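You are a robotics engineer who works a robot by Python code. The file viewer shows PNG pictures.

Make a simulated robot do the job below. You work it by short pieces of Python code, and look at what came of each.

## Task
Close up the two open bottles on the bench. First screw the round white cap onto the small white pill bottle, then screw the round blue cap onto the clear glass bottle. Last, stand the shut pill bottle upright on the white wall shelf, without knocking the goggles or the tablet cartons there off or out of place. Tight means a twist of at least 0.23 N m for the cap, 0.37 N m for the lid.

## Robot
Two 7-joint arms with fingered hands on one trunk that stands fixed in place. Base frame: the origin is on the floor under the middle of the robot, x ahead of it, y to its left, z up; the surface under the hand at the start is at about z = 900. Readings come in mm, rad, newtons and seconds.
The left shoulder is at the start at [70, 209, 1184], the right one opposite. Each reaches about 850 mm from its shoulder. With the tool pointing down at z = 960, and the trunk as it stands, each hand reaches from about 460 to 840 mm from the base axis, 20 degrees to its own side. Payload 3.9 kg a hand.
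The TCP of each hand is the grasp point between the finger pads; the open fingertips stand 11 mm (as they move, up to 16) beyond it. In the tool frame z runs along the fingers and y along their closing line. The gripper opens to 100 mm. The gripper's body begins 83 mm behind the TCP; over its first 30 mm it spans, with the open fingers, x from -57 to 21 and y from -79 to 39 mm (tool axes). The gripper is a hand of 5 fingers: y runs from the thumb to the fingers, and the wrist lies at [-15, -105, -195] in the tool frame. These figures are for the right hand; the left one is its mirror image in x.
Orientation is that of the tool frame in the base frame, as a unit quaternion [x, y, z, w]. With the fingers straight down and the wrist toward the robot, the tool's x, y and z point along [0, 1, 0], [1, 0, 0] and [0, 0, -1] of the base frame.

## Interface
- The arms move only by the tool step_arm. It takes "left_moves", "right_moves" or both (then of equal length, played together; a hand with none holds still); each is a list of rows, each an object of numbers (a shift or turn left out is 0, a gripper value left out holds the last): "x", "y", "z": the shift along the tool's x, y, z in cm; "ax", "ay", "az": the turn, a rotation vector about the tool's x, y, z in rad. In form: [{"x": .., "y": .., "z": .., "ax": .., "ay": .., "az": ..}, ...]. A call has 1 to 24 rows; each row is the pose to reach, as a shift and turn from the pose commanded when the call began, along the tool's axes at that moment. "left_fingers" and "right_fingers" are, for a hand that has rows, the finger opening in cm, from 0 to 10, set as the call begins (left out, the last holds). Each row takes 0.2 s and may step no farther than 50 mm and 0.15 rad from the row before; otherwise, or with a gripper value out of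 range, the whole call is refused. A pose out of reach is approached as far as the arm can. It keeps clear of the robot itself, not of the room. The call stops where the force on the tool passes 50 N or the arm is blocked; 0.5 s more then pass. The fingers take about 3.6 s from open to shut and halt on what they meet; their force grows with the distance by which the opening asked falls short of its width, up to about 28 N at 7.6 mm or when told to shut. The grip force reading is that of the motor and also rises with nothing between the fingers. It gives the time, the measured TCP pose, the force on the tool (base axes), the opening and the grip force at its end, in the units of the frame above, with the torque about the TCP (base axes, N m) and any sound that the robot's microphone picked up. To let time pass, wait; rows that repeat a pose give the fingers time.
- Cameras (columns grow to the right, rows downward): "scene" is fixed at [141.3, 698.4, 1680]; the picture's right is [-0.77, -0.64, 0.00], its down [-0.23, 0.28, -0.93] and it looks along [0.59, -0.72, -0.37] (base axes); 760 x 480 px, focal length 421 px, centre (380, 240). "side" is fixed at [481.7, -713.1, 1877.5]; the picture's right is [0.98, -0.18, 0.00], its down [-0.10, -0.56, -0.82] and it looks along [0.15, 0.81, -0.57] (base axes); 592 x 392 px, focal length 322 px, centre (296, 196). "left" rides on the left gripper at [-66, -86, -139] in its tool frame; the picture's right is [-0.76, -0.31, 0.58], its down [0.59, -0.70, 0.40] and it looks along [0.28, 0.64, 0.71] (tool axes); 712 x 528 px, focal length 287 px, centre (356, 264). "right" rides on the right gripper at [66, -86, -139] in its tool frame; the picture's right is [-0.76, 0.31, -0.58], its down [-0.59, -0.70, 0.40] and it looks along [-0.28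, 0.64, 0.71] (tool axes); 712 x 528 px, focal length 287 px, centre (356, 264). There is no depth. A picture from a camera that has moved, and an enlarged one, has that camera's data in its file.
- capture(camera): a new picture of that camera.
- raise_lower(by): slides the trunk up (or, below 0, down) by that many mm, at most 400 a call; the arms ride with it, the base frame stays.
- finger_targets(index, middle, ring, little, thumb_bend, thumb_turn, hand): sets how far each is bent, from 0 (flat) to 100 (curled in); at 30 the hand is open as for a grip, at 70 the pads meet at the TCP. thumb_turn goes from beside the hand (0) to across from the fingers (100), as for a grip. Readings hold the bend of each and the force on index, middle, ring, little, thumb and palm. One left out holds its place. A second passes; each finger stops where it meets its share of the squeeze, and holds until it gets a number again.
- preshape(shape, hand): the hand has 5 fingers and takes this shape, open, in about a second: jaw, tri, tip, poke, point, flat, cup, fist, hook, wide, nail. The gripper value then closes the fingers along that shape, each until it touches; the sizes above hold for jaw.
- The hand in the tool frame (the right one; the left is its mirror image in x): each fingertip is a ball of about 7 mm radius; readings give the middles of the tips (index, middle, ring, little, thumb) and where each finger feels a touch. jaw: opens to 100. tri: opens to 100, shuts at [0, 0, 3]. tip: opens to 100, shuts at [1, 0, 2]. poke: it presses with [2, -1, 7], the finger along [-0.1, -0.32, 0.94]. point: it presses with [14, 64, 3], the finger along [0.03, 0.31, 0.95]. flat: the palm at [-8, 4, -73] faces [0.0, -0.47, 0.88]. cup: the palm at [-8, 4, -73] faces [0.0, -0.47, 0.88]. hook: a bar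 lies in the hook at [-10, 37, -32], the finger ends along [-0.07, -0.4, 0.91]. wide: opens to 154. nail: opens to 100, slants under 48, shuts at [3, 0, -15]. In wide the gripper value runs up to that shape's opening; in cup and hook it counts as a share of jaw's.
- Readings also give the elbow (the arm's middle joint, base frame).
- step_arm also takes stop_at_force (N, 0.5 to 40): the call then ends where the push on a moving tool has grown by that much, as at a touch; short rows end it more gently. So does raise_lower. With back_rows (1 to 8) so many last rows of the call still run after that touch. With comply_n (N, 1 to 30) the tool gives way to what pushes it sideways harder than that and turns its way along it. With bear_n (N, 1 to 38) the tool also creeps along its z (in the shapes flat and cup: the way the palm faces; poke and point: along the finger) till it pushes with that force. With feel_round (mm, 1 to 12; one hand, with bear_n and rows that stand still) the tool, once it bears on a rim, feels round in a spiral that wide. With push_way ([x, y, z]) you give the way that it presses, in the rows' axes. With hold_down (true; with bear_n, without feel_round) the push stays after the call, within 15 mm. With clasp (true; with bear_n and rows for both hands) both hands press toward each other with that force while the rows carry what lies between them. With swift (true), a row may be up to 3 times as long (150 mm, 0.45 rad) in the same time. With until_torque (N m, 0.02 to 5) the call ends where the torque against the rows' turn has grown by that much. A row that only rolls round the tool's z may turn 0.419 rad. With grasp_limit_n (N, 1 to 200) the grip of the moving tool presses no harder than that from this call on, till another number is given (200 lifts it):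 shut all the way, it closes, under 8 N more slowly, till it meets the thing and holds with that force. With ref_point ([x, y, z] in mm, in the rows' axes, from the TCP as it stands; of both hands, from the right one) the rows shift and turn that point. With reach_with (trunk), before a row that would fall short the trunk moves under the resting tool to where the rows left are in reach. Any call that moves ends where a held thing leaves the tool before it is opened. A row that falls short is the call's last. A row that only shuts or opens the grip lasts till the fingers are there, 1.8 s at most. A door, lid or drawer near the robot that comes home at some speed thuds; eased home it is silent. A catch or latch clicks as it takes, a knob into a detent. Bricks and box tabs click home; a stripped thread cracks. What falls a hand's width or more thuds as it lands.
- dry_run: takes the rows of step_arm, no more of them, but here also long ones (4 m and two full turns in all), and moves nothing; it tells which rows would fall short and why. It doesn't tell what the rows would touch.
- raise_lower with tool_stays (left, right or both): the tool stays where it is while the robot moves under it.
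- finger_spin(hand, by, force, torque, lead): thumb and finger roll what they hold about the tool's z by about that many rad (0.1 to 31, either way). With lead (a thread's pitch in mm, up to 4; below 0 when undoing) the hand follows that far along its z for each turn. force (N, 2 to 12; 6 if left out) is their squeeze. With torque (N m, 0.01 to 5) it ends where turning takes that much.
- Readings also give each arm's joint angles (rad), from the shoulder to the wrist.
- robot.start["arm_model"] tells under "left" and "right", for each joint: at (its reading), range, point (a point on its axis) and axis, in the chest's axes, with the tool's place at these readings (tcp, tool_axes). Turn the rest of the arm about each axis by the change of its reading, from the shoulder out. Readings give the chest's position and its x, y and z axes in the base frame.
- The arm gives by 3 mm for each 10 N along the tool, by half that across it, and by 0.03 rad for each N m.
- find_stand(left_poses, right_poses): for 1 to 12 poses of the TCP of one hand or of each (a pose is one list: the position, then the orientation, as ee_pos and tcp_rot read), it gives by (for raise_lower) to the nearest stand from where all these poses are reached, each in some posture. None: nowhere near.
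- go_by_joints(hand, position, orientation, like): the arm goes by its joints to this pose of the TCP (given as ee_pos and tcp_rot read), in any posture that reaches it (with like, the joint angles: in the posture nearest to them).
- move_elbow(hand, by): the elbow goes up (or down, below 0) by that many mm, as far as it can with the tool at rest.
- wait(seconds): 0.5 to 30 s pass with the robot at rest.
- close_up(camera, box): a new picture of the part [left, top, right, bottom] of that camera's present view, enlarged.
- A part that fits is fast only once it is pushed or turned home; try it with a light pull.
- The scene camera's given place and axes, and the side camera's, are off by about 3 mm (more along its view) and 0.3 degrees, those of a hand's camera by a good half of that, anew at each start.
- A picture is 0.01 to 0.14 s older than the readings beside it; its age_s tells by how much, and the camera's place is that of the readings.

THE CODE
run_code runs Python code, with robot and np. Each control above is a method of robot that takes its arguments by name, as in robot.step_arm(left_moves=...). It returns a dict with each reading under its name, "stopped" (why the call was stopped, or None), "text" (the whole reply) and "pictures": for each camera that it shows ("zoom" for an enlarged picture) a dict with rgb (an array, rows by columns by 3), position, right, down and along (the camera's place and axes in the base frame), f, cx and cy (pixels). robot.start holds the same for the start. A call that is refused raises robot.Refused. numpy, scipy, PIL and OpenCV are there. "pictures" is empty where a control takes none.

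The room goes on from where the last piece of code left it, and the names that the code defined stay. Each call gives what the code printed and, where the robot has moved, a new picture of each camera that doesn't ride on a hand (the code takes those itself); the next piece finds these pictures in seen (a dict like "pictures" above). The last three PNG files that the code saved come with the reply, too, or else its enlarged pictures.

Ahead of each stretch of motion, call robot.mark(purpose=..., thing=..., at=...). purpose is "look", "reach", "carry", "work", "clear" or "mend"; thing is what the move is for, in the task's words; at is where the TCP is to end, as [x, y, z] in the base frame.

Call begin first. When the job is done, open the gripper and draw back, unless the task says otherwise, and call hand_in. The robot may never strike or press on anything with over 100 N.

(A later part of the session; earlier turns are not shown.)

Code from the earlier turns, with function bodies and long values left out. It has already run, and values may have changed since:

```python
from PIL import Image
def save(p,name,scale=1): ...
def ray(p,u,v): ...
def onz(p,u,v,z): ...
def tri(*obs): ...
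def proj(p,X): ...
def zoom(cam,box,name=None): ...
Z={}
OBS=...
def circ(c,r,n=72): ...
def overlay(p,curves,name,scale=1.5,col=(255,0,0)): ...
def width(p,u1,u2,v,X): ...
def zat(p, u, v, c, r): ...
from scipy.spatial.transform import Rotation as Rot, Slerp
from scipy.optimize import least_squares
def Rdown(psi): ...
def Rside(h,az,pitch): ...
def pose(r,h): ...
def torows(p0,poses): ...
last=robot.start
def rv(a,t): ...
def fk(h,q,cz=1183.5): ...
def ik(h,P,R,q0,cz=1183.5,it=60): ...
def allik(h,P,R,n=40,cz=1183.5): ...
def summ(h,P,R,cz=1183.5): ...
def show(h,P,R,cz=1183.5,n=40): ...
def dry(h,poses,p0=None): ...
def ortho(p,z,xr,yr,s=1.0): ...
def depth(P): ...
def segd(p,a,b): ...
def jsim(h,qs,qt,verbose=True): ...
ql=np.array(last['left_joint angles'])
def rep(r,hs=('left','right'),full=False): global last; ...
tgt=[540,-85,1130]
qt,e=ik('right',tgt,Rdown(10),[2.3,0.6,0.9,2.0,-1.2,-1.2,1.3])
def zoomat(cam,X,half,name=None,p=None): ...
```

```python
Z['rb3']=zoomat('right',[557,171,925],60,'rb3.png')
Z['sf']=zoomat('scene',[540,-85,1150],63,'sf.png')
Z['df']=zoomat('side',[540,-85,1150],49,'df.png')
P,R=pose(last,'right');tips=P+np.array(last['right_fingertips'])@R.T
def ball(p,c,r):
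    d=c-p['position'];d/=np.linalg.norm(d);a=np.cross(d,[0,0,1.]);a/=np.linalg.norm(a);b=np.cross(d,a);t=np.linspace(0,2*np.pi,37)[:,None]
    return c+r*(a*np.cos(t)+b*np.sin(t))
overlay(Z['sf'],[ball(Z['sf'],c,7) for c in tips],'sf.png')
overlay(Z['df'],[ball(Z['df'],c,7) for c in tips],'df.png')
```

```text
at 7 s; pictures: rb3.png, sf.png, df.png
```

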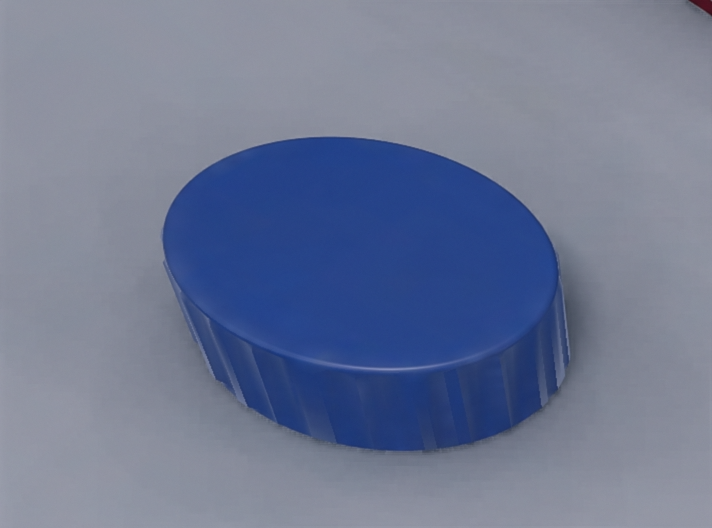

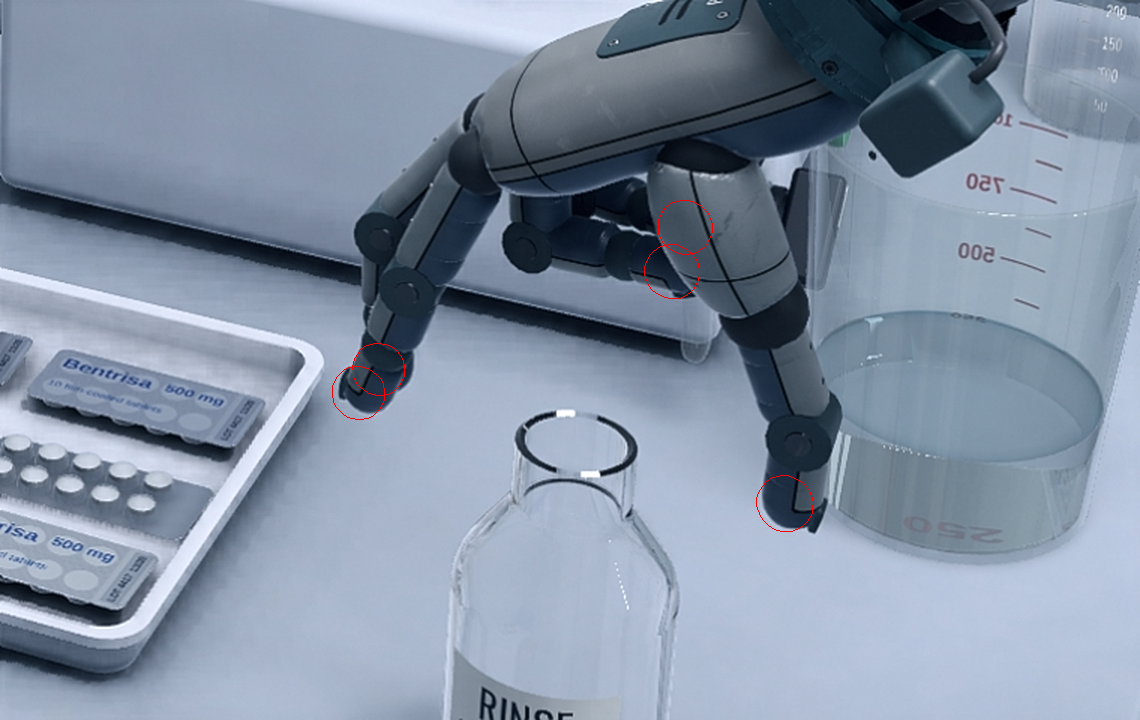

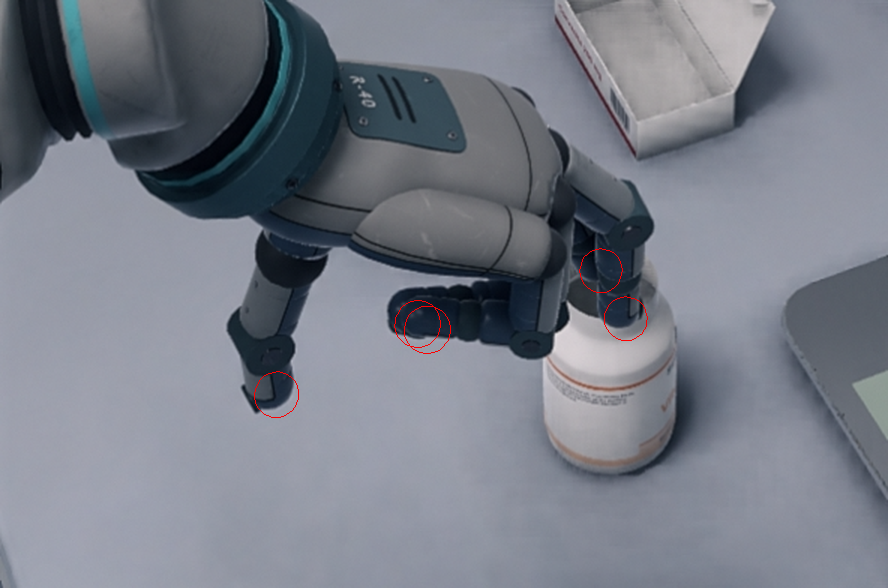

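```python
CAM={}
def camof(k): return CAM.get(k) or {'s':'scene','d':'side','r':'right','l':'left'}[k[0]]
OBS['white'].append(('rb1',361,268));OBS['pill'].append(('rb2',381,219));OBS['blue'].append(('rb3',363,254))
KNOWN=[('sf',368/1.5,389/1.5,tips[0].copy()),('sf',789/1.5,503/1.5,tips[4].copy()),('df',270/1.5,387/1.5,tips[4].copy()),('df',620/1.5,305/1.5,tips[1].copy())]
cams=['scene','side','right','left'];CE={c:np.zeros(6) for c in cams}
def corr(p,cam,e=None):
    e=CE[cam] if e is None else e
    A=np.c_[p['right'],p['down'],p['along']];B=A@Rot.from_rotvec(e[3:]).as_matrix()
    q=dict(p);q['position']=p['position']+A@e[:3];q['right'],q['down'],q['along']=B.T;return q
def bundle():
    names=list(OBS);X0=np.array([tri(*[(Z[a],u,v) for a,u,v in OBS[n]])[0] for n in names])
    def f(x):
        E={c:x[6*i:6*i+6]*np.r_[1,1,1,1e-3,1e-3,1e-3] for i,c in enumerate(cams)};X=x[24:].reshape(-1,3);res=[]
        for c in cams:
            s=1 if c in('scene','side') else 0.6
            res+=list(E[c]/(s*np.r_[2.5,2.5,5,.004,.004,.004]))
        def r1(k,u,v,Xp,sg):
            o,d=ray(corr(Z[k],camof(k),E[camof(k)]),u,v);w=Xp-o;return list((w-d*(w@d))/sg)
        for n,Xp in zip(names,X):
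            for k,u,v in OBS[n]: res+=r1(k,u,v,Xp,0.5 if camof(k) in('scene','side') else 0.3+0.001*np.linalg.norm(Xp-Z[k]['position']))
        for k,u,v,Xp in KNOWN: res+=r1(k,u,v,Xp,1.2)
        return np.array(res)
    s=least_squares(f,np.r_[np.zeros(24),X0.ravel()]);C=np.linalg.inv(s.jac.T@s.jac);sd=np.sqrt(np.diag(C))
    for i,c in enumerate(cams): CE[c]=s.x[6*i:6*i+6]*np.r_[1,1,1,1e-3,1e-3,1e-3];print(c,s.x[6*i:6*i+6].round(1))
    out=dict(zip(names,s.x[24:].reshape(-1,3)))
    for n,sdv in zip(names,sd[24:].reshape(-1,3)): print(n,out[n].round(1),sdv.round(1))
    print('cost',s.cost);return out
PT=bundle()
print(zat(corr(Z['s1'],'scene'),363,268,PT['white'],21.7),zat(corr(Z['d2'],'side'),277,102,PT['white'],21.7),zat(corr(Z['rb1'],'right'),268,349,PT['white'],21.7),zat(corr(Z['rb3'],'right'),400,451,PT['blue'],23.8))
```

```text
scene [-0.9 -0.6 -3.8 -1.  -1.9 -0.5]
side [ 1.1  1.1  1.5 -2.5  0.2 -0.5]
right [ 1.7  0.4  0.7 -0.6 -0.4 -0.2]
left [ 0.5 -0.7 -0.6  1.4  1.2 -0.4]
pill [616.5  46.  988. ] [0.8 0.9 1.2]
white [618.8 -66.9 917.5] [0.9 0.9 1.3]
blue [559.5 171.  926.2] [0.9 1.1 1.5]
glass [ 603.1 -210.2 1036.2] [0.8 0.9 1.1]
cost 4.640351417271391
901.2379404794693 902.3531226708702 903.2375010495646 901.7418562338099
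at 7 s; pictures: none, as the robot has not moved
```

```python
RL=Rside('left',-32,20)
tgt=[520,105,1080]
qt,e=ik('left',tgt,RL,[1.2,1.1,1.6,2.3,-0.5,1.5,-0.6]);print(qt,e,jsim('left',np.array(last['left_joint angles']),qt,False))
robot.mark(purpose='reach',thing='small white pill bottle',at=[613,48,948])
rep(robot.preshape(shape='tri',hand='left'),('left',),True)
try:
    r=robot.go_by_joints(hand='left',position=tgt,orientation=Rot.from_matrix(RL).as_quat().tolist(),like=qt.tolist())
    rep(r,full=True)
except robot.Refused as ex: print('REFUSED',ex)
Z['lb']=robot.capture(camera='left')['pictures']['left'];save(Z['lb'],'lb.png')
```

```text
[ 1.306  1.06   1.619  2.5   -0.552  1.888 -0.818] 0.00025895308887898287 214.95120445358418
t 8.3 stopped: None chest [0.2, 1.4, 1182.8]
left [ 396.8  169.3 1562.7] z [ 0.  0. -1.] psi 0.0 F [0.9, -0.4, 0.6] T [0.02, 0.03, -0.03] gap 99.6 grip 0.1
   q [2.927, 0.232, 1.044, 0.578, 1.155, 2.604, 2.368] elbow [146.1, 251.0, 1459.5] ff [0.0, 0.0, 0.0, 0.0, 0.0, 0.0]
   tips [[-8.2, 54.7, -0.6], [9.1, 56.7, 4.3], [25.1, -14.8, -36.8], [35.9, -11.8, -38.8], [0.2, -57.4, 3.2]] bend [31.0, 30.0, 91.0, 90.0, 29.0, 98.0]
t 12.7 stopped: None chest [0.2, 1.3, 1182.7]
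left [ 519.7  104.8 1080.8] z [ 0.796 -0.499 -0.343] psi 57.9 F [0.2, 0.3, 0.0] T [0.01, 0.0, -0.02] gap 99.6 grip 0.0
   q [1.374, 1.061, 1.553, 2.501, -0.536, 1.885, -0.791] elbow [233.9, 447.2, 1150.5] ff [0.0, 0.0, 0.0, 0.0, 0.0, 0.0]
   tips [[-8.2, 54.7, -0.6], [9.1, 56.7, 4.3], [24.3, -15.5, -41.1], [33.7, -16.0, -47.9], [0.2, -57.4, 3.2]] bend [31.0, 30.0, 93.0, 95.0, 29.0, 98.0]
right [ 540.2  -85.1 1129. ] z [-0.     0.003 -1.   ] psi 10.0 F [-0.4, 0.1, -0.2] T [0.01, -0.02, 0.01] gap 99.8 grip 0.1
   q [2.524, 0.691, 0.906, 1.937, -1.133, -1.131, 1.283] elbow [223.8, -375.3, 1366.7] ff [0.0, 0.0, 0.1, 0.1, 0.0, 0.1]
   tips [[9.6, 55.2, -0.1], [-9.5, 56.9, 3.4], [-24.3, -16.8, -40.9], [-34.2, -16.4, -49.1], [0.1, -58.2, 2.6]] bend [31.0, 30.0, 94.0, 96.0, 29.0, 98.0]
at 13 s; pictures: scene, side, lb.png
```

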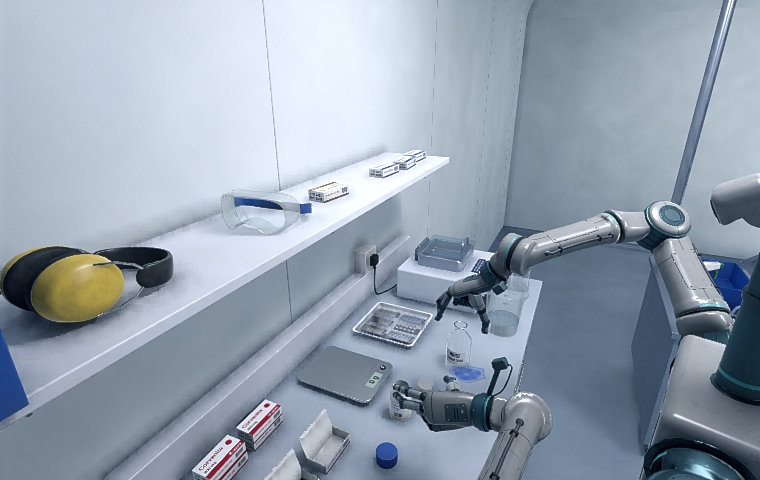

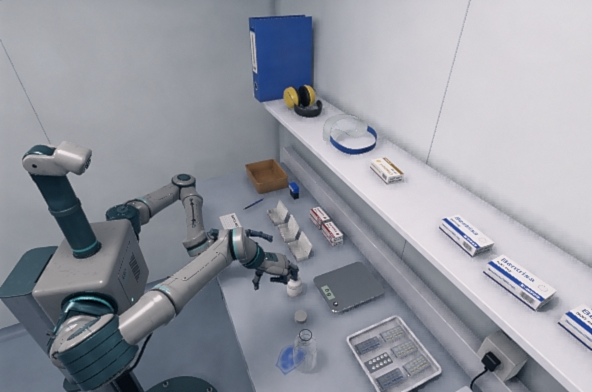

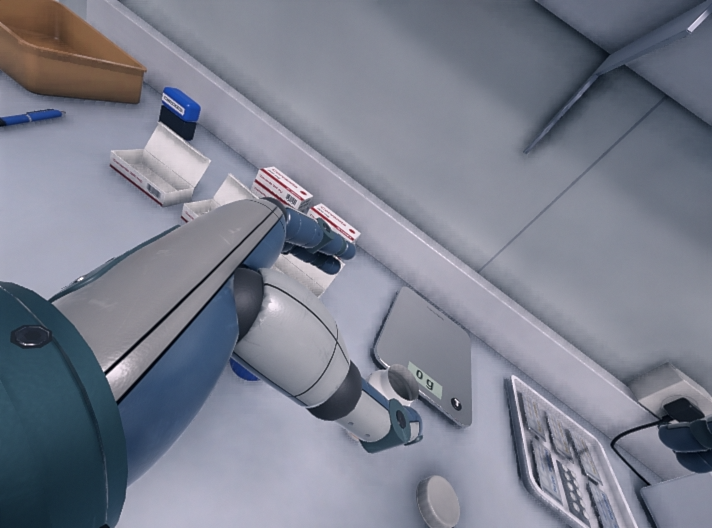

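```python
def path(p0,wps,n,rnd=30,ease=0.6):
    pts=[p0]+[(np.asarray(P,float),R) for P,R in wps]
    L=[max(np.linalg.norm(b[0]-a[0]),250*np.linalg.norm(Rot.from_matrix(a[1].T@b[1]).as_rotvec()),1e-3) for a,b in zip(pts,pts[1:])]
    S=np.r_[0,np.cumsum(L)];Ps=np.array([p[0] for p in pts]);sl=Slerp(S,Rot.from_matrix([p[1] for p in pts]));out=[]
    for i in range(1,n+1):
        u=i/n;u=(1-ease)*u+ease*(3*u*u-2*u**3);s=min(u*S[-1],S[-1]);w=min(rnd,s,S[-1]-s)
        ss=np.clip(np.linspace(s-w,s+w,9),0,S[-1])
        out.append((np.array([np.interp(ss,S,Ps[:,k]).mean() for k in range(3)]),sl(ss).mean().as_matrix()))
    return out
def plan(n,left=None,right=None,rnd=30,ease=0.6,hold=0):
    a={}
    for h,w in(('left',left),('right',right)):
        if w is not None:
            p0=pose(last,h);rows=torows(p0,path(p0,w,n,rnd,ease));a[h+'_moves']=rows+[rows[-1]]*hold
    return a
def move(n,left=None,right=None,rnd=30,ease=0.6,hold=0,check=True,full=False,**kw):
    a=plan(n,left,right,rnd,ease,hold)
    if check:
        t=robot.dry_run(**a)['text']
        if 'every row is in reach' not in t or 'fall short' in t: print('NOT MOVED:',t);raise RuntimeError('dry run')
    r=robot.step_arm(**a,**kw);rep(r,full=full);return r
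hz=np.array([np.cos(np.radians(-32)),np.sin(np.radians(-32)),0])
pb=np.array([616.5,46,948.])
robot.mark(purpose='reach',thing='small white pill bottle and round white cap',at=[618.8,-66.9,919])
r=move(10,left=[(pb-60*hz+[0,0,40],RL),(pb-35*hz+[0,0,10],RL)],right=[([615,-68,1000],Rdown(28)),([618.8,-66.9,950],Rdown(28))],left_fingers=7.8,right_fingers=6.0,full=True)
Z['lc']=robot.capture(camera='left')['pictures']['left'];Z['rc']=robot.capture(camera='right')['pictures']['right']
Z['lc1']=zoomat('left',[616,46,960],150,'lc1.png');Z['rc1']=zoomat('right',[619,-67,925],110,'rc1.png')
Z['sc1']=zoomat('scene',[600,0,960],70,'sc1.png')
```

```text
t 15.1 stopped: None chest [0.3, 1.5, 1183.0]
left [587.6  63.6 957.3] z [ 0.797 -0.498 -0.341] psi 58.0 F [0.1, -1.0, -0.1] T [0.01, 0.0, 0.0] gap 73.5 grip 0.1
   q [1.196, 0.771, 1.419, 2.066, -0.716, 1.716, -0.548] elbow [280.8, 390.4, 1096.0] ff [0.1, 0.1, 0.0, 0.0, 0.0, 0.1]
   tips [[-7.5, 45.8, 2.3], [9.7, 45.3, 2.7], [24.9, -17.0, -40.9], [33.2, -15.9, -49.3], [0.2, -47.2, 2.5]] bend [40.0, 39.0, 94.0, 96.0, 39.0, 99.0]
right [618.1 -66.8 950.7] z [ 0.002 -0.004 -1.   ] psi 28.0 F [-0.6, 0.1, 0.6] T [0.0, -0.04, 0.0] gap 58.8 grip 0.0
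   q [2.002, 0.583, 0.902, 1.644, -1.459, -0.675, 0.831] elbow [307.5, -348.2, 1271.4] ff [0.0, 0.0, 0.0, 0.0, 0.0, 0.0]
   tips [[8.6, 37.1, 3.9], [-9.5, 36.9, 4.4], [-23.5, -16.9, -40.9], [-33.0, -15.9, -48.5], [0.2, -38.5, 3.3]] bend [46.0, 46.0, 94.0, 96.0, 46.0, 100.0]
  * left joints allow a turn about the tool's z of : [5.061, -4.189]
  * right joints allow a turn about the tool's z of : [2.269, -1.571]
at 16 s; pictures: scene, side, lc1.png, rc1.png, sc1.png
```

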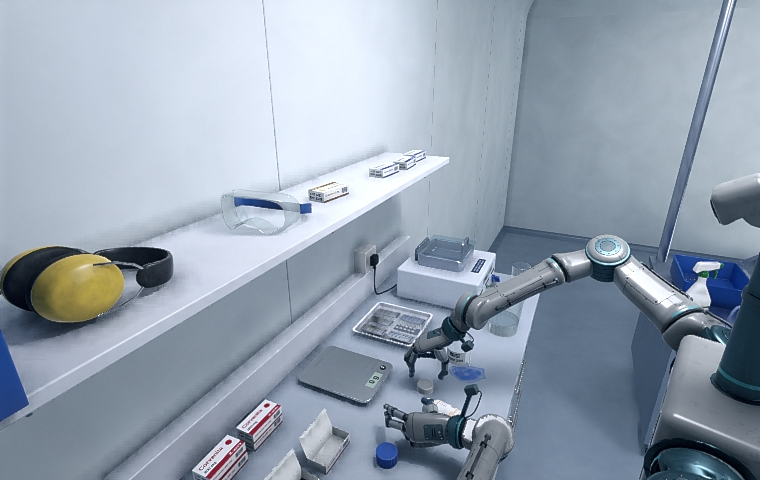

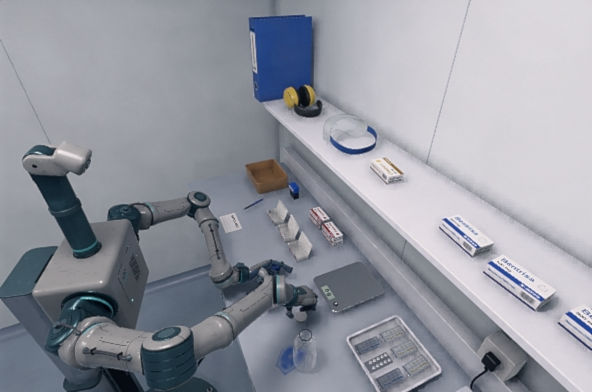

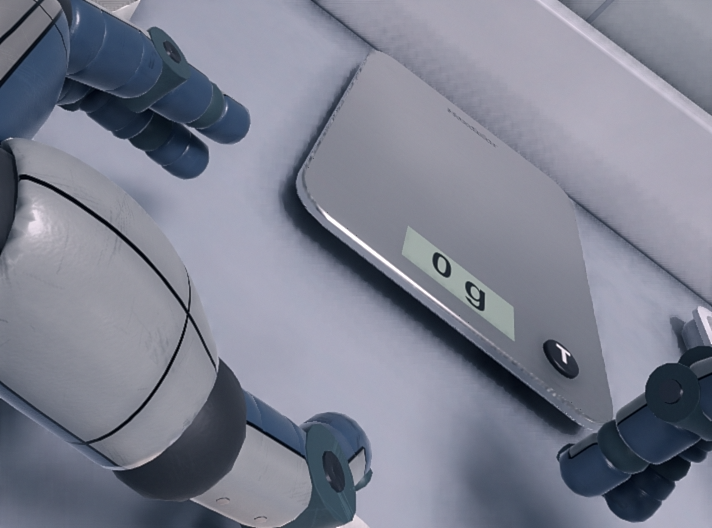

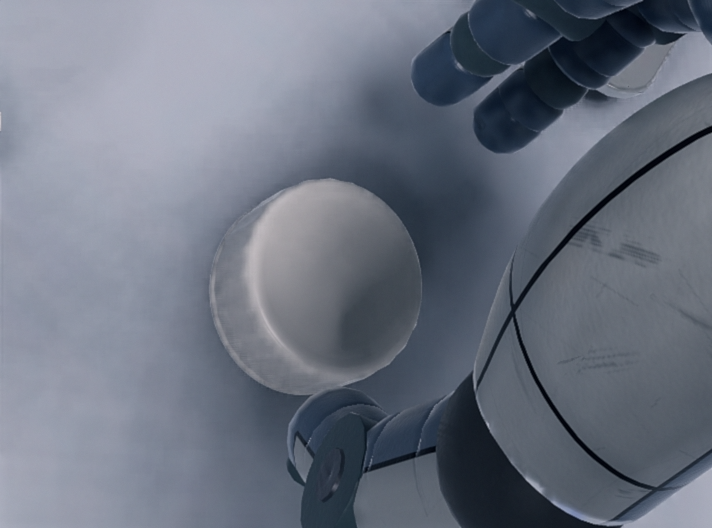

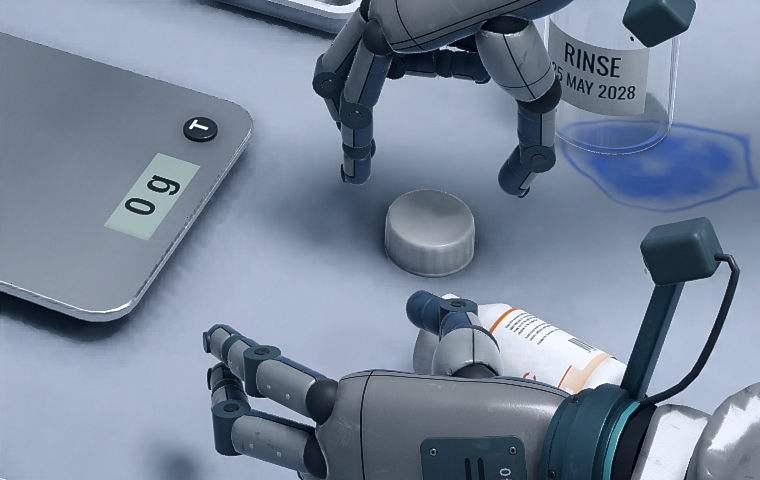

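```python
Z['rd']=robot.capture(camera='right')['pictures']['right'];Z['ld']=robot.capture(camera='left')['pictures']['left']
Z['sd']=zoom('scene',[380,360,506,440],'sd.png')
Wd=Image.new('RGB',(1424,1056))
for i,k in enumerate(['rc','lc','rd','ld']): Wd.paste(Image.fromarray(Z[k]['rgb'].astype(np.uint8)),(712*(i%2),528*(i//2)))
Wd.save('w.png')
overlay(corr(Z['lb'],'left'),[circ(PT['pill'],18.8),circ([616.5,46,905],26.6)],'lb.png')
print(r['text'])
```

```text
t: 15.1
left_ee_pos: [587.6, 63.6, 957.3]
left_tcp_rot: [0.226, 0.787, -0.158, 0.552]
left_ft_force: [0.1, -1.0, -0.1]
left_wrist_torque: [0.01, 0.0, 0.0]
left_finger_gap: 73.5
left_grip_force: 0.1
left_shape: tri
left_bend: [40.0, 39.0, 94.0, 96.0, 39.0, 99.0]
left_finger forces: [0.1, 0.1, 0.0, 0.0, 0.0, 0.1]
left_fingertips: [[-7.5, 45.8, 2.3], [9.7, 45.3, 2.7], [24.9, -17.0, -40.9], [33.2, -15.9, -49.3], [0.2, -47.2, 2.5]]
left_joint angles: [1.196, 0.771, 1.419, 2.066, -0.716, 1.716, -0.548]
left_elbow: [280.8, 390.4, 1096.0]
right_ee_pos: [618.1, -66.8, 950.7]
right_tcp_rot: [0.515, 0.857, -0.001, 0.002]
right_ft_force: [-0.6, 0.1, 0.6]
right_wrist_torque: [0.0, -0.04, 0.0]
right_finger_gap: 58.8
right_grip_force: 0.0
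right_shape: tri
right_bend: [46.0, 46.0, 94.0, 96.0, 46.0, 100.0]
right_finger forces: [0.0, 0.0, 0.0, 0.0, 0.0, 0.0]
right_fingertips: [[8.6, 37.1, 3.9], [-9.5, 36.9, 4.4], [-23.5, -16.9, -40.9], [-33.0, -15.9, -48.5], [0.2, -38.5, 3.3]]
right_joint angles: [2.002, 0.583, 0.902, 1.644, -1.459, -0.675, 0.831]
right_elbow: [307.5, -348.2, 1271.4]
left joints allow a turn about the tool's z of: [5.061, -4.189]
right joints allow a turn about the tool's z of: [2.269, -1.571]
trunk travel left (down, up): [-825.0, 15.0]
chest position: [0.3, 1.5, 1183.0]
chest axes: [[1.0, 0.0, -0.0001], [0.0, 1.0, -0.0001], [0.0001, 0.0001, 1.0]]
at 16 s; pictures: sd.png, w.png, lb.png
```

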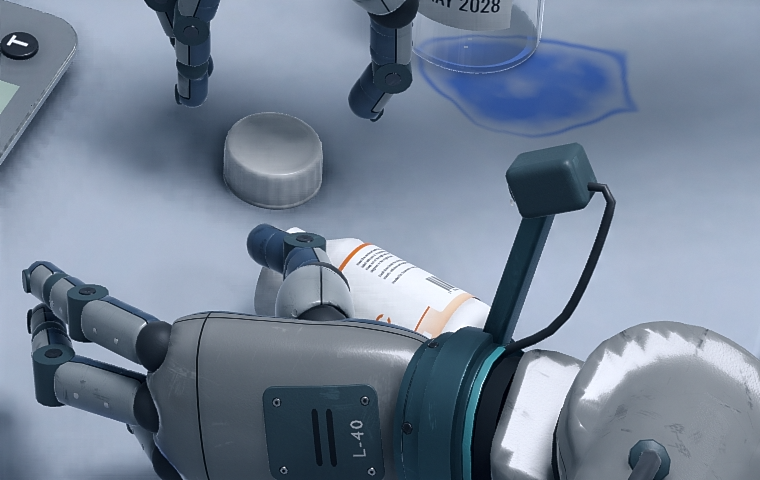

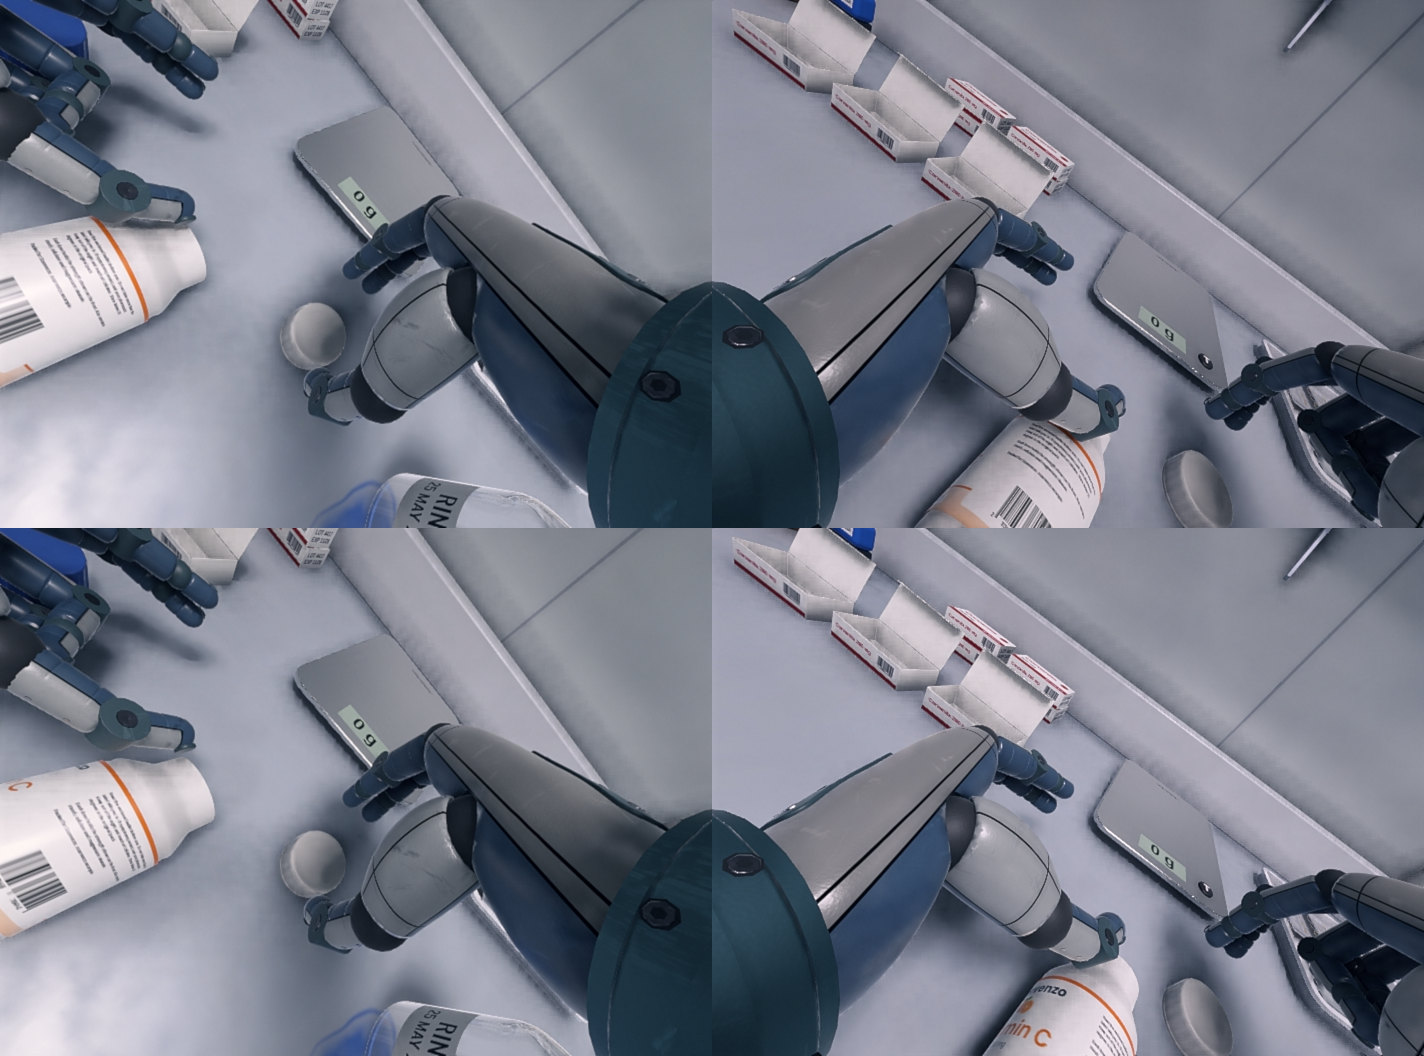

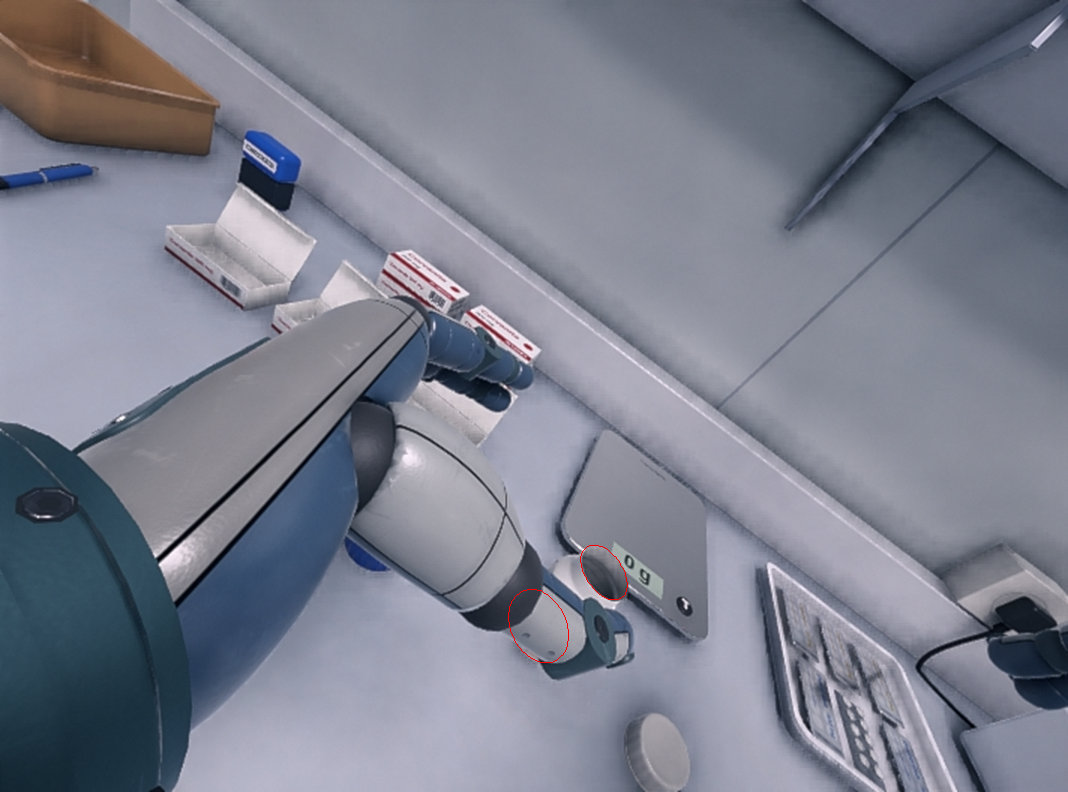

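```python
Z['re']=robot.capture(camera='right')['pictures']['right'];Z['le']=robot.capture(camera='left')['pictures']['left']
Z['se']=zoom('scene',[380,360,506,440],'se.png')
Wd=Image.new('RGB',(1424,528))
for i,k in enumerate(['re','le']): Wd.paste(Image.fromarray(Z[k]['rgb'].astype(np.uint8)),(712*(i%2),528*(i//2)))
Wd.save('w.png')
Z['de']=zoom('side',[200,240,350,340],'de.png')
for P_,R_ in path((np.array([519.7,104.8,1080.8]),RL),[(pb-60*hz+[0,0,40],RL),(pb-35*hz+[0,0,10],RL)],10):
    print(P_.round(0),'bottle axis distance of TCP',np.linalg.norm(P_[:2]-pb[:2]).round(0),'of tips',[np.linalg.norm((P_+R_@t)[:2]-pb[:2]).round(0) for t in np.array(last['left_fingertips'])])
```

```text
[ 523.  103. 1074.] bottle axis distance of TCP 109.0 of tips [np.float64(113.0), np.float64(118.0), np.float64(157.0), np.float64(168.0), np.float64(117.0)]
[ 529.  100. 1063.] bottle axis distance of TCP 103.0 of tips [np.float64(108.0), np.float64(113.0), np.float64(151.0), np.float64(161.0), np.float64(112.0)]
[ 535.   96. 1049.] bottle axis distance of TCP 95.0 of tips [np.float64(101.0), np.float64(106.0), np.float64(143.0), np.float64(154.0), np.float64(105.0)]
[ 543.   91. 1034.] bottle axis distance of TCP 86.0 of tips [np.float64(93.0), np.float64(98.0), np.float64(134.0), np.float64(145.0), np.float64(97.0)]
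[ 551.   86. 1017.] bottle axis distance of TCP 77.0 of tips [np.float64(85.0), np.float64(90.0), np.float64(125.0), np.float64(136.0), np.float64(89.0)]
[ 559.   81. 1001.] bottle axis distance of TCP 67.0 of tips [np.float64(77.0), np.float64(82.0), np.float64(115.0), np.float64(126.0), np.float64(80.0)]
[568.  76. 987.] bottle axis distance of TCP 57.0 of tips [np.float64(70.0), np.float64(74.0), np.float64(106.0), np.float64(116.0), np.float64(73.0)]
[576.  72. 974.] bottle axis distance of TCP 48.0 of tips [np.float64(63.0), np.float64(67.0), np.float64(97.0), np.float64(107.0), np.float64(66.0)]
[582.  67. 964.] bottle axis distance of TCP 40.0 of tips [np.float64(58.0), np.float64(61.0), np.float64(89.0), np.float64(99.0), np.float64(61.0)]
[587.  65. 958.] bottle axis distance of TCP 35.0 of tips [np.float64(55.0), np.float64(58.0), np.float64(84.0), np.float64(94.0), np.float64(57.0)]
at 16 s; pictures: se.png, w.png, de.png
```

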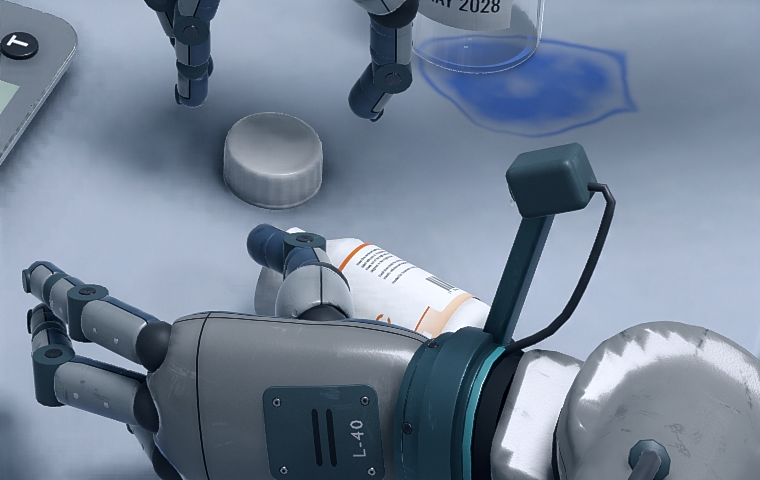

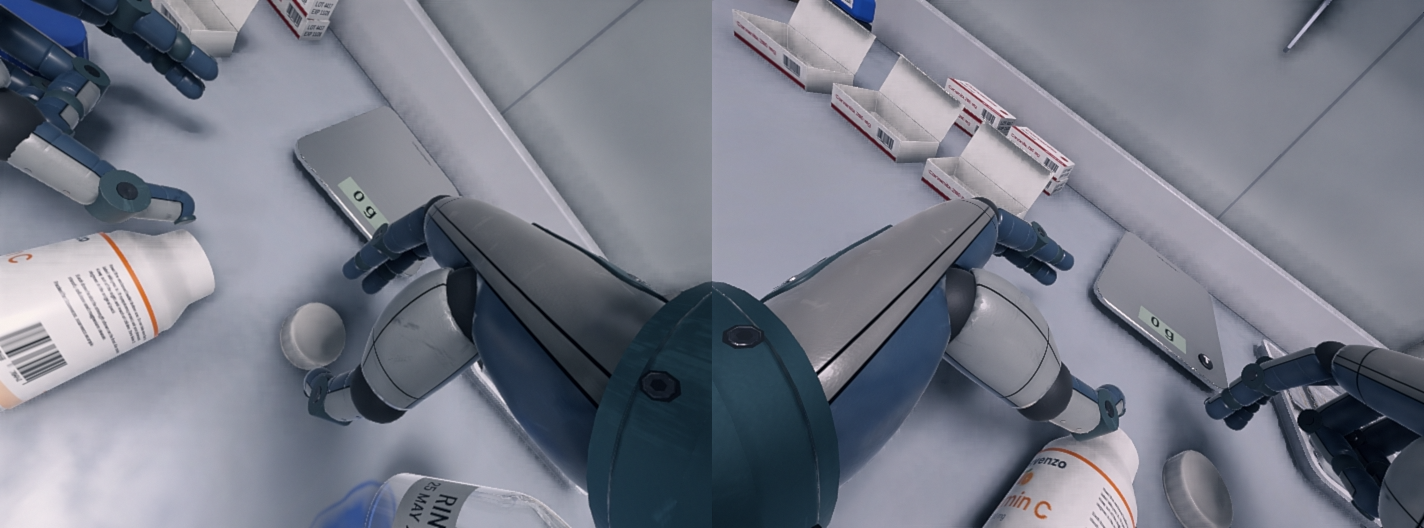

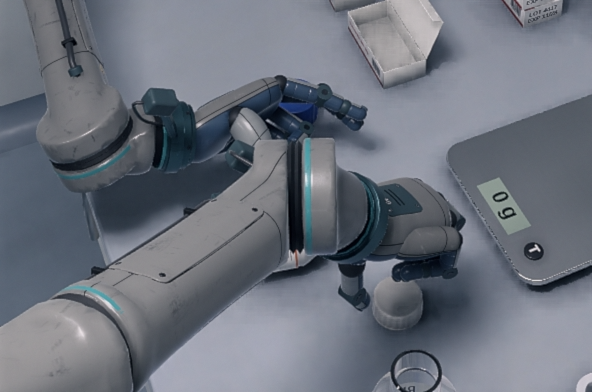

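```python
PROF_PILL=[(0,24),(3,26.6),(9,26.6),(55,26.6),(62,26.6),(74.5,18.8),(86,18.8)]
def ring(B,m,h,r,n=72):
    m=m/np.linalg.norm(m);a=np.cross(m,[0,0,1.] if abs(m[2])<0.9 else [1.,0,0]);a/=np.linalg.norm(a);b=np.cross(m,a);t=np.linspace(0,2*np.pi,n+1)[:,None]
    return B+m*h+r*(a*np.cos(t)+b*np.sin(t))
def line_dist(o,d,B,m):
    n=np.cross(d,m);return abs((B-o)@n)/np.linalg.norm(n)
def ring_dist(o,d,C):
    w=C-o;return np.linalg.norm(w-np.outer(w@d,d),axis=1).min()
cr=corr(Z['re'],'right');cl=corr(Z['le'],'left');cs=corr(Z['se'],'scene')
def f(x):
    m=np.array([np.cos(x[2]),np.sin(x[2]),0]);B=np.array([x[0],x[1],x[3]]);res=[(x[3]-928.6)/2]
    for p,u,v in [(cr,2,254),(cr,100,233),(cr,30,397),(cr,155,337),(cl,1040-712,452),(cl,986-712,522),(cs,375,247),(cs,470,295)]: res.append(line_dist(*ray(p,u,v),B,m)-26.7)
    for p,u,v in [(cr,106,236),(cr,135,277),(cr,156,330),(cl,1060-712,450),(cl,1100-712,470),(cs,366,245),(cs,341,268)]: res.append(ring_dist(*ray(p,u,v),ring(B,m,55,26.7,720)))
    for p,u,v in [(cr,190,232),(cr,208,259),(cr,214,288)]: res.append(ring_dist(*ray(p,u,v),ring(B,m,86,18.8,720)))
    return res
s=least_squares(f,[510,-15,0.3,928]);print(s.x,np.degrees(s.x[2]),np.round(s.fun,1))
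Bl=np.array([s.x[0],s.x[1],s.x[3]]);ml=np.array([np.cos(s.x[2]),np.sin(s.x[2]),0])
overlay(cr,[ring(Bl,ml,h,r_) for h,r_ in PROF_PILL]+[circ(PT['white'],21),circ(PT['white']-[0,0,15.5],21.7)],'o1.png',2)
overlay(cs,[ring(Bl,ml,h,r_) for h,r_ in PROF_PILL],'o2.png',1)
OBS['white'].append(('rc1',334,279));PT=bundle()
```

```text
[483.551   2.171   0.017 925.421] 0.9655648756091549 [-1.6  0.3 -0.2  0.1  0.4 -0.   0.4 -0.4  0.1  0.3  0.1  0.1  0.6  0.2  0.7  1.1  1.2  1.   0.7]
scene [-0.9 -0.4 -2.8 -0.8 -1.7 -0.3]
side [ 0.9  0.8  1.5 -2.9  0.7 -0.6]
right [ 1.5 -0.1  2.  -1.3 -0.4 -0.8]
left [ 0.7 -0.8 -0.4  1.7  1.4 -0.6]
pill [616.7  45.6 988.1] [0.8 0.9 1.2]
white [619.  -67.4 917.6] [0.9 0.8 1.3]
blue [559.8 170.4 926.2] [0.9 1.  1.5]
glass [ 603.3 -210.4 1036.3] [0.8 0.9 1.1]
cost 6.043539628679776
at 16 s; pictures: o1.png, o2.png
```

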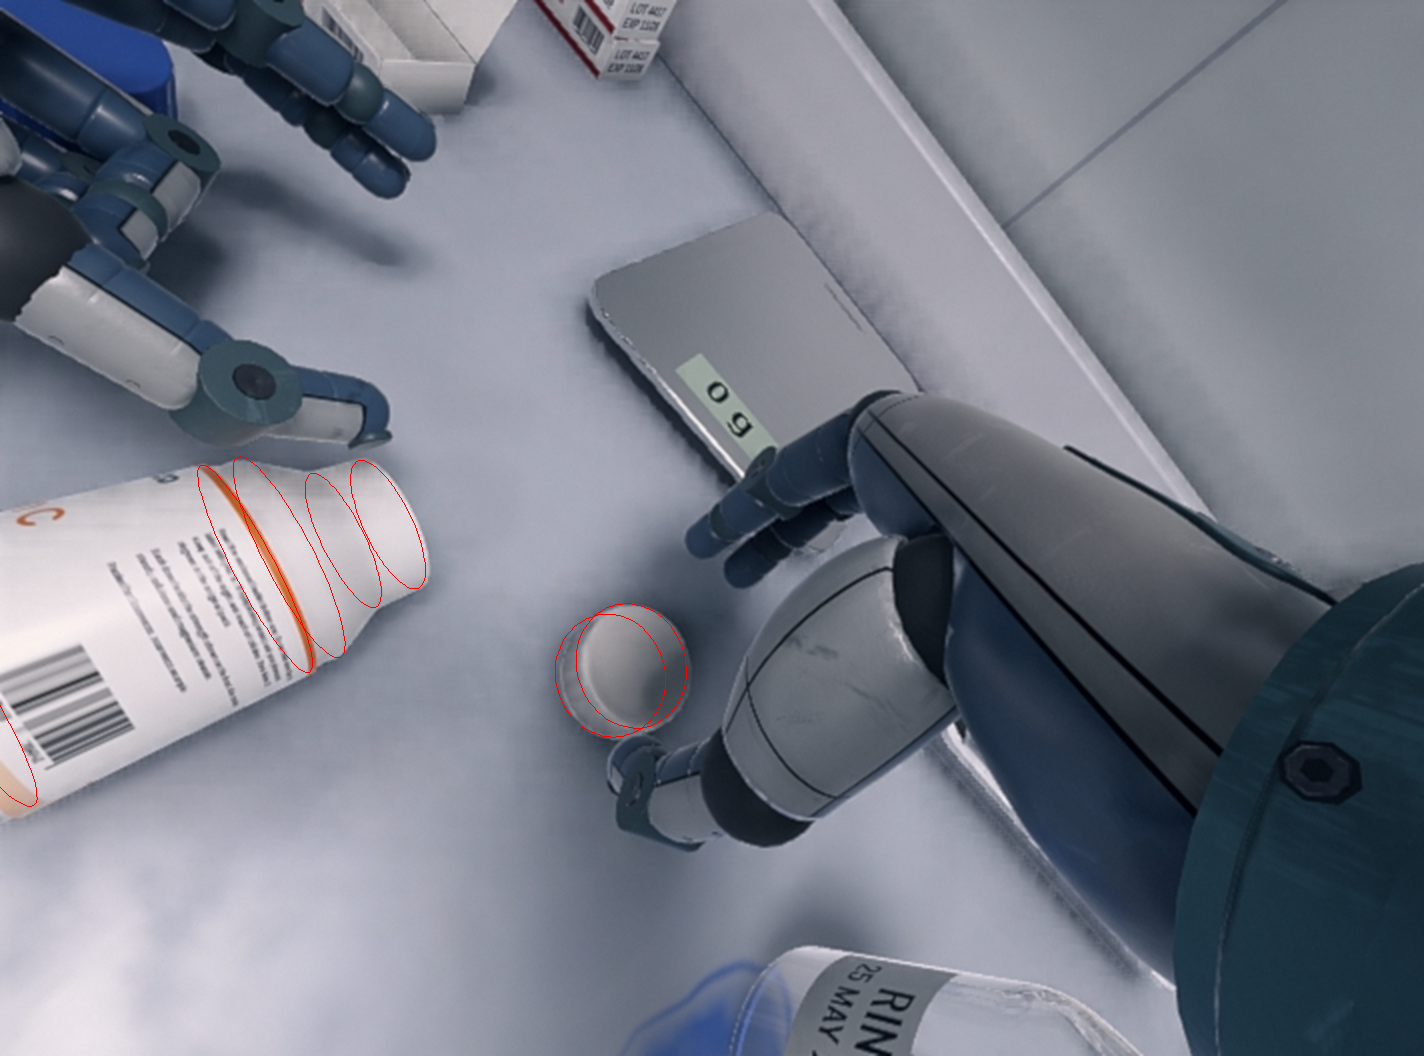

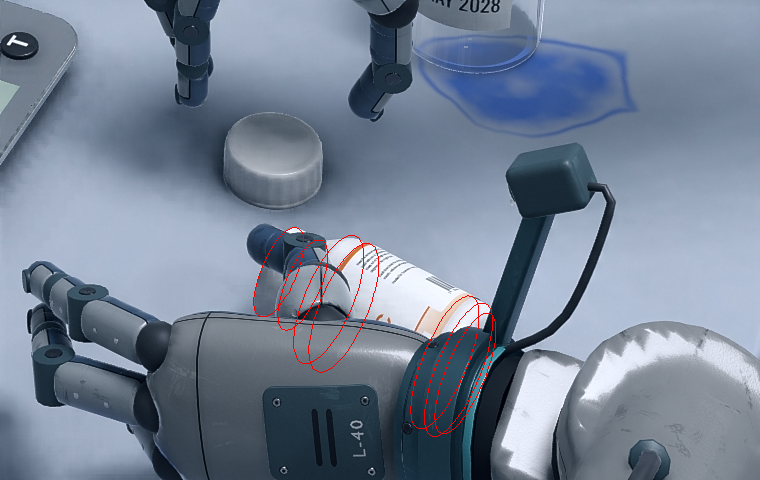

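```python
PITCH=17
def Rpick(m,p,roll):
    p=np.radians(p);y=np.array([-m[1],m[0],0]);z=-np.sin(p)*m+np.cos(p)*np.array([0,0,-1.])
    return Rot.from_rotvec(m*np.radians(roll)).as_matrix()@np.c_[np.cross(y,z),y,z]
for roll in (0,-8,-14):
    Rp=Rpick(ml,PITCH,roll);G=Bl+ml*48;G[2]=927.5;G=G-2.5*Rp[:,2]
    print(roll,dry('left',[([585,75,1030],RL),(G+[0,0,80],Rp),(G,Rp),(G+[0,0,60],Rp),([580,20,990],Rside('left',-32,PITCH)),([580,20,950],Rside('left',-32,PITCH))]))
    q,e=ik('left',G,Rp,[1.7,0.3,1.2,1.2,0.5,2.2,-1.8]);print(q,e,fk('left',q)[2][[3,5]].round(0))
robot.mark(purpose='reach',thing='round white cap',at=[619,-67.4,914.5])
r=move(4,right=[([619,-67.4,914.5],Rdown(28))],full=True)
Z['rf']=zoomat('right',[619,-67,912],110)
overlay(corr(Z['rf'],'right'),[circ(PT['white'],21),circ(PT['white']-[0,0,15.5],21.7)],'o1.png',1)
Z['sg']=zoomat('scene',[619,-67,915],63,'sg.png')
```

```text
0 left hand would fall short: row 2, 3, 4, 5 (row 2: the arm would meet the other arm; short by 10.0 mm and 0.175 rad; another posture of the arm reaches the last pose; with reach_with the robot looks for a place from which the rows are in reach)
[ 1.662 -0.152  1.132  0.818  0.671  2.627 -1.858] 0.04223935189744527 [[ 351.  138. 1196.]
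 [ 577. -101. 1121.]]
-8 left hand would fall short: row 3, 4 (row 3: the arm would meet the other arm; short by 60.0 mm and 0.0 rad; another posture of the arm reaches the last pose; with reach_with the robot looks for a place from which the rows are in reach)
[ 1.632 -0.009  1.287  0.964  0.687  2.524 -1.741] 0.005036078603613058 [[ 358.  178. 1193.]
 [ 576.  -74. 1133.]]
-14 left hand would fall short: row 3 (row 3: the arm would meet the other arm; short by 29.0 mm and 0.0 rad; another posture of the arm reaches the last pose; with reach_with the robot looks for a place from which the rows are in reach)
[ 1.599  0.085  1.384  1.054  0.708  2.45  -1.677] 0.0016119583547501628 [[ 360.  204. 1186.]
 [ 576.  -52. 1140.]]
t 17.4 stopped: None chest [0.3, 1.4, 1183.0]
left [587.4  63.6 957.4] z [ 0.798 -0.497 -0.341] psi 58.1 F [-0.5, -0.6, -0.6] T [0.02, 0.03, 0.04] gap 73.5 grip 0.1
   q [1.196, 0.771, 1.419, 2.068, -0.716, 1.717, -0.55] elbow [280.8, 390.4, 1096.0] ff [0.0, 0.1, 0.0, 0.1, 0.1, 0.0]
   tips [[-7.5, 45.8, 2.3], [9.7, 45.3, 2.7], [24.9, -17.0, -40.9], [33.2, -15.9, -49.3], [0.2, -47.2, 2.5]] bend [40.0, 39.0, 94.0, 96.0, 39.0, 99.0]
right [620.7 -68.4 915.9] z [-0.003 -0.001 -1.   ] psi 28.0 F [0.3, 0.5, -0.5] T [-0.03, -0.01, -0.01] gap 58.8 grip 0.0
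   q [1.943, 0.555, 0.866, 1.613, -1.541, -0.597, 0.86] elbow [317.4, -342.7, 1258.8] ff [0.1, 0.1, 0.0, 0.0, 0.0, 0.1]
   tips [[8.6, 37.1, 3.9], [-9.5, 36.9, 4.4], [-23.5, -16.9, -40.9], [-33.0, -15.9, -48.5], [0.2, -38.5, 3.3]] bend [46.0, 46.0, 94.0, 96.0, 46.0, 100.0]
  * right joints allow a turn about the tool's z of : [2.094, 0.0]
at 17 s; pictures: scene, side, o1.png, sg.png
```

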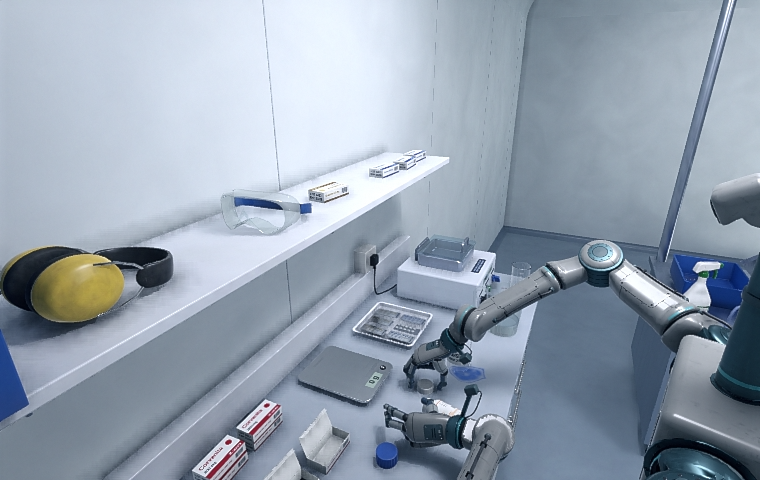

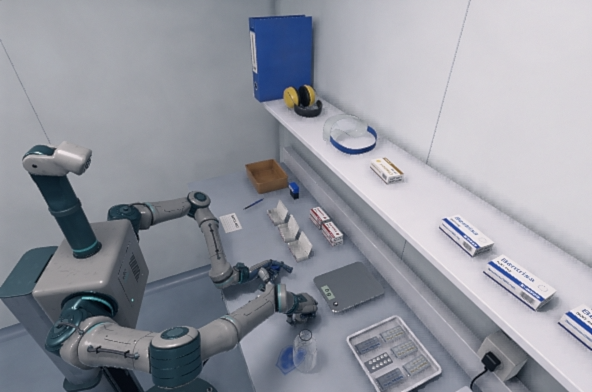

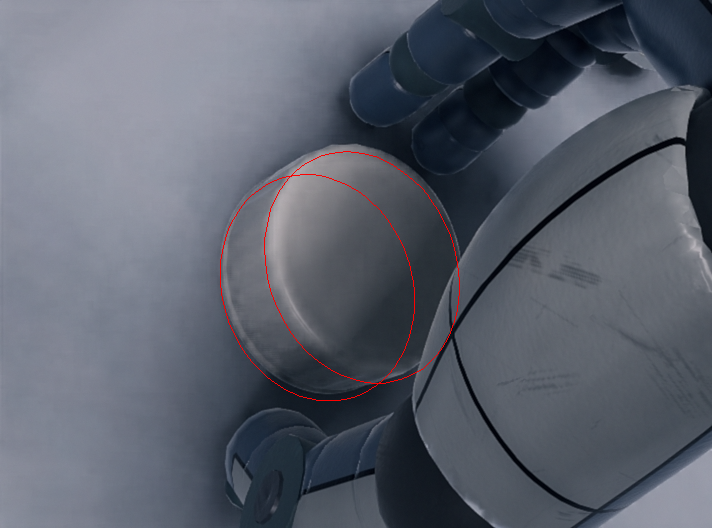

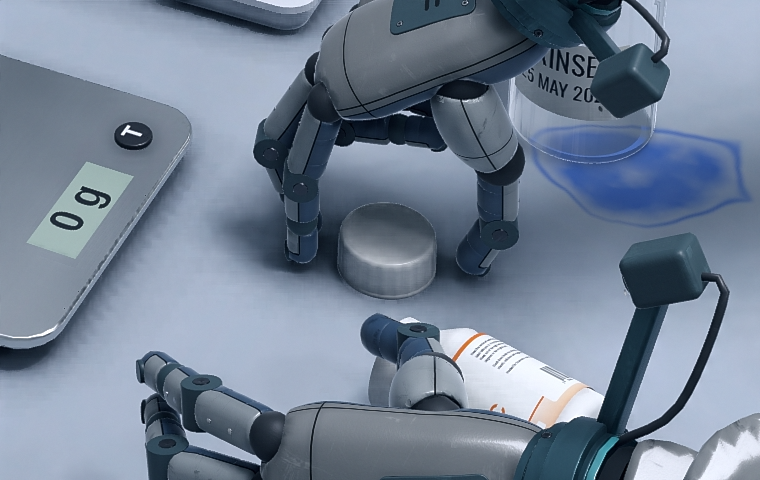

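```python
r=robot.step_arm(right_moves=[dict(x=0.1,z=0.12)]*6,right_fingers=3.2,grasp_limit_n=16);rep(r,('right',),True)
Z['rg']=zoomat('right',[619,-67,912],90,'rg.png')
Z['sg']=zoomat('scene',[619,-67,915],63,'sg.png')
```

```text
t 19.1 stopped: None chest [0.2, 1.4, 1183.0]
right [619.8 -66.4 912.9] z [ 0.  0. -1.] psi 28.0 F [-0.7, -0.2, 0.0] T [0.03, -0.01, -0.01] gap 34.6 grip 9.6
   q [1.944, 0.553, 0.864, 1.616, -1.55, -0.595, 0.871] elbow [315.3, -341.7, 1259.2] ff [5.5, 5.5, 0.1, 0.0, 10.9, 0.1]
   tips [[8.7, 22.4, 3.5], [-9.2, 21.4, 4.9], [-22.1, -19.5, -51.0], [-32.3, -17.7, -61.2], [0.3, -29.2, 2.0]] bend [58.0, 58.0, 100.0, 100.0, 55.0, 100.0]
  * left_mean force : [-0.09, 0.15, 0.0]
  * right_mean force : [0.17, 0.13, 0.29]
  * right_touch : [[6.6, 16.9, 2.7], [-6.9, 17.7, 4.1], None, None, [0.5, -24.5, 2.0]]
  * right joints allow a turn about the tool's z of : [2.094, 0.0]
at 19 s; pictures: scene, side, rg.png, sg.png
```

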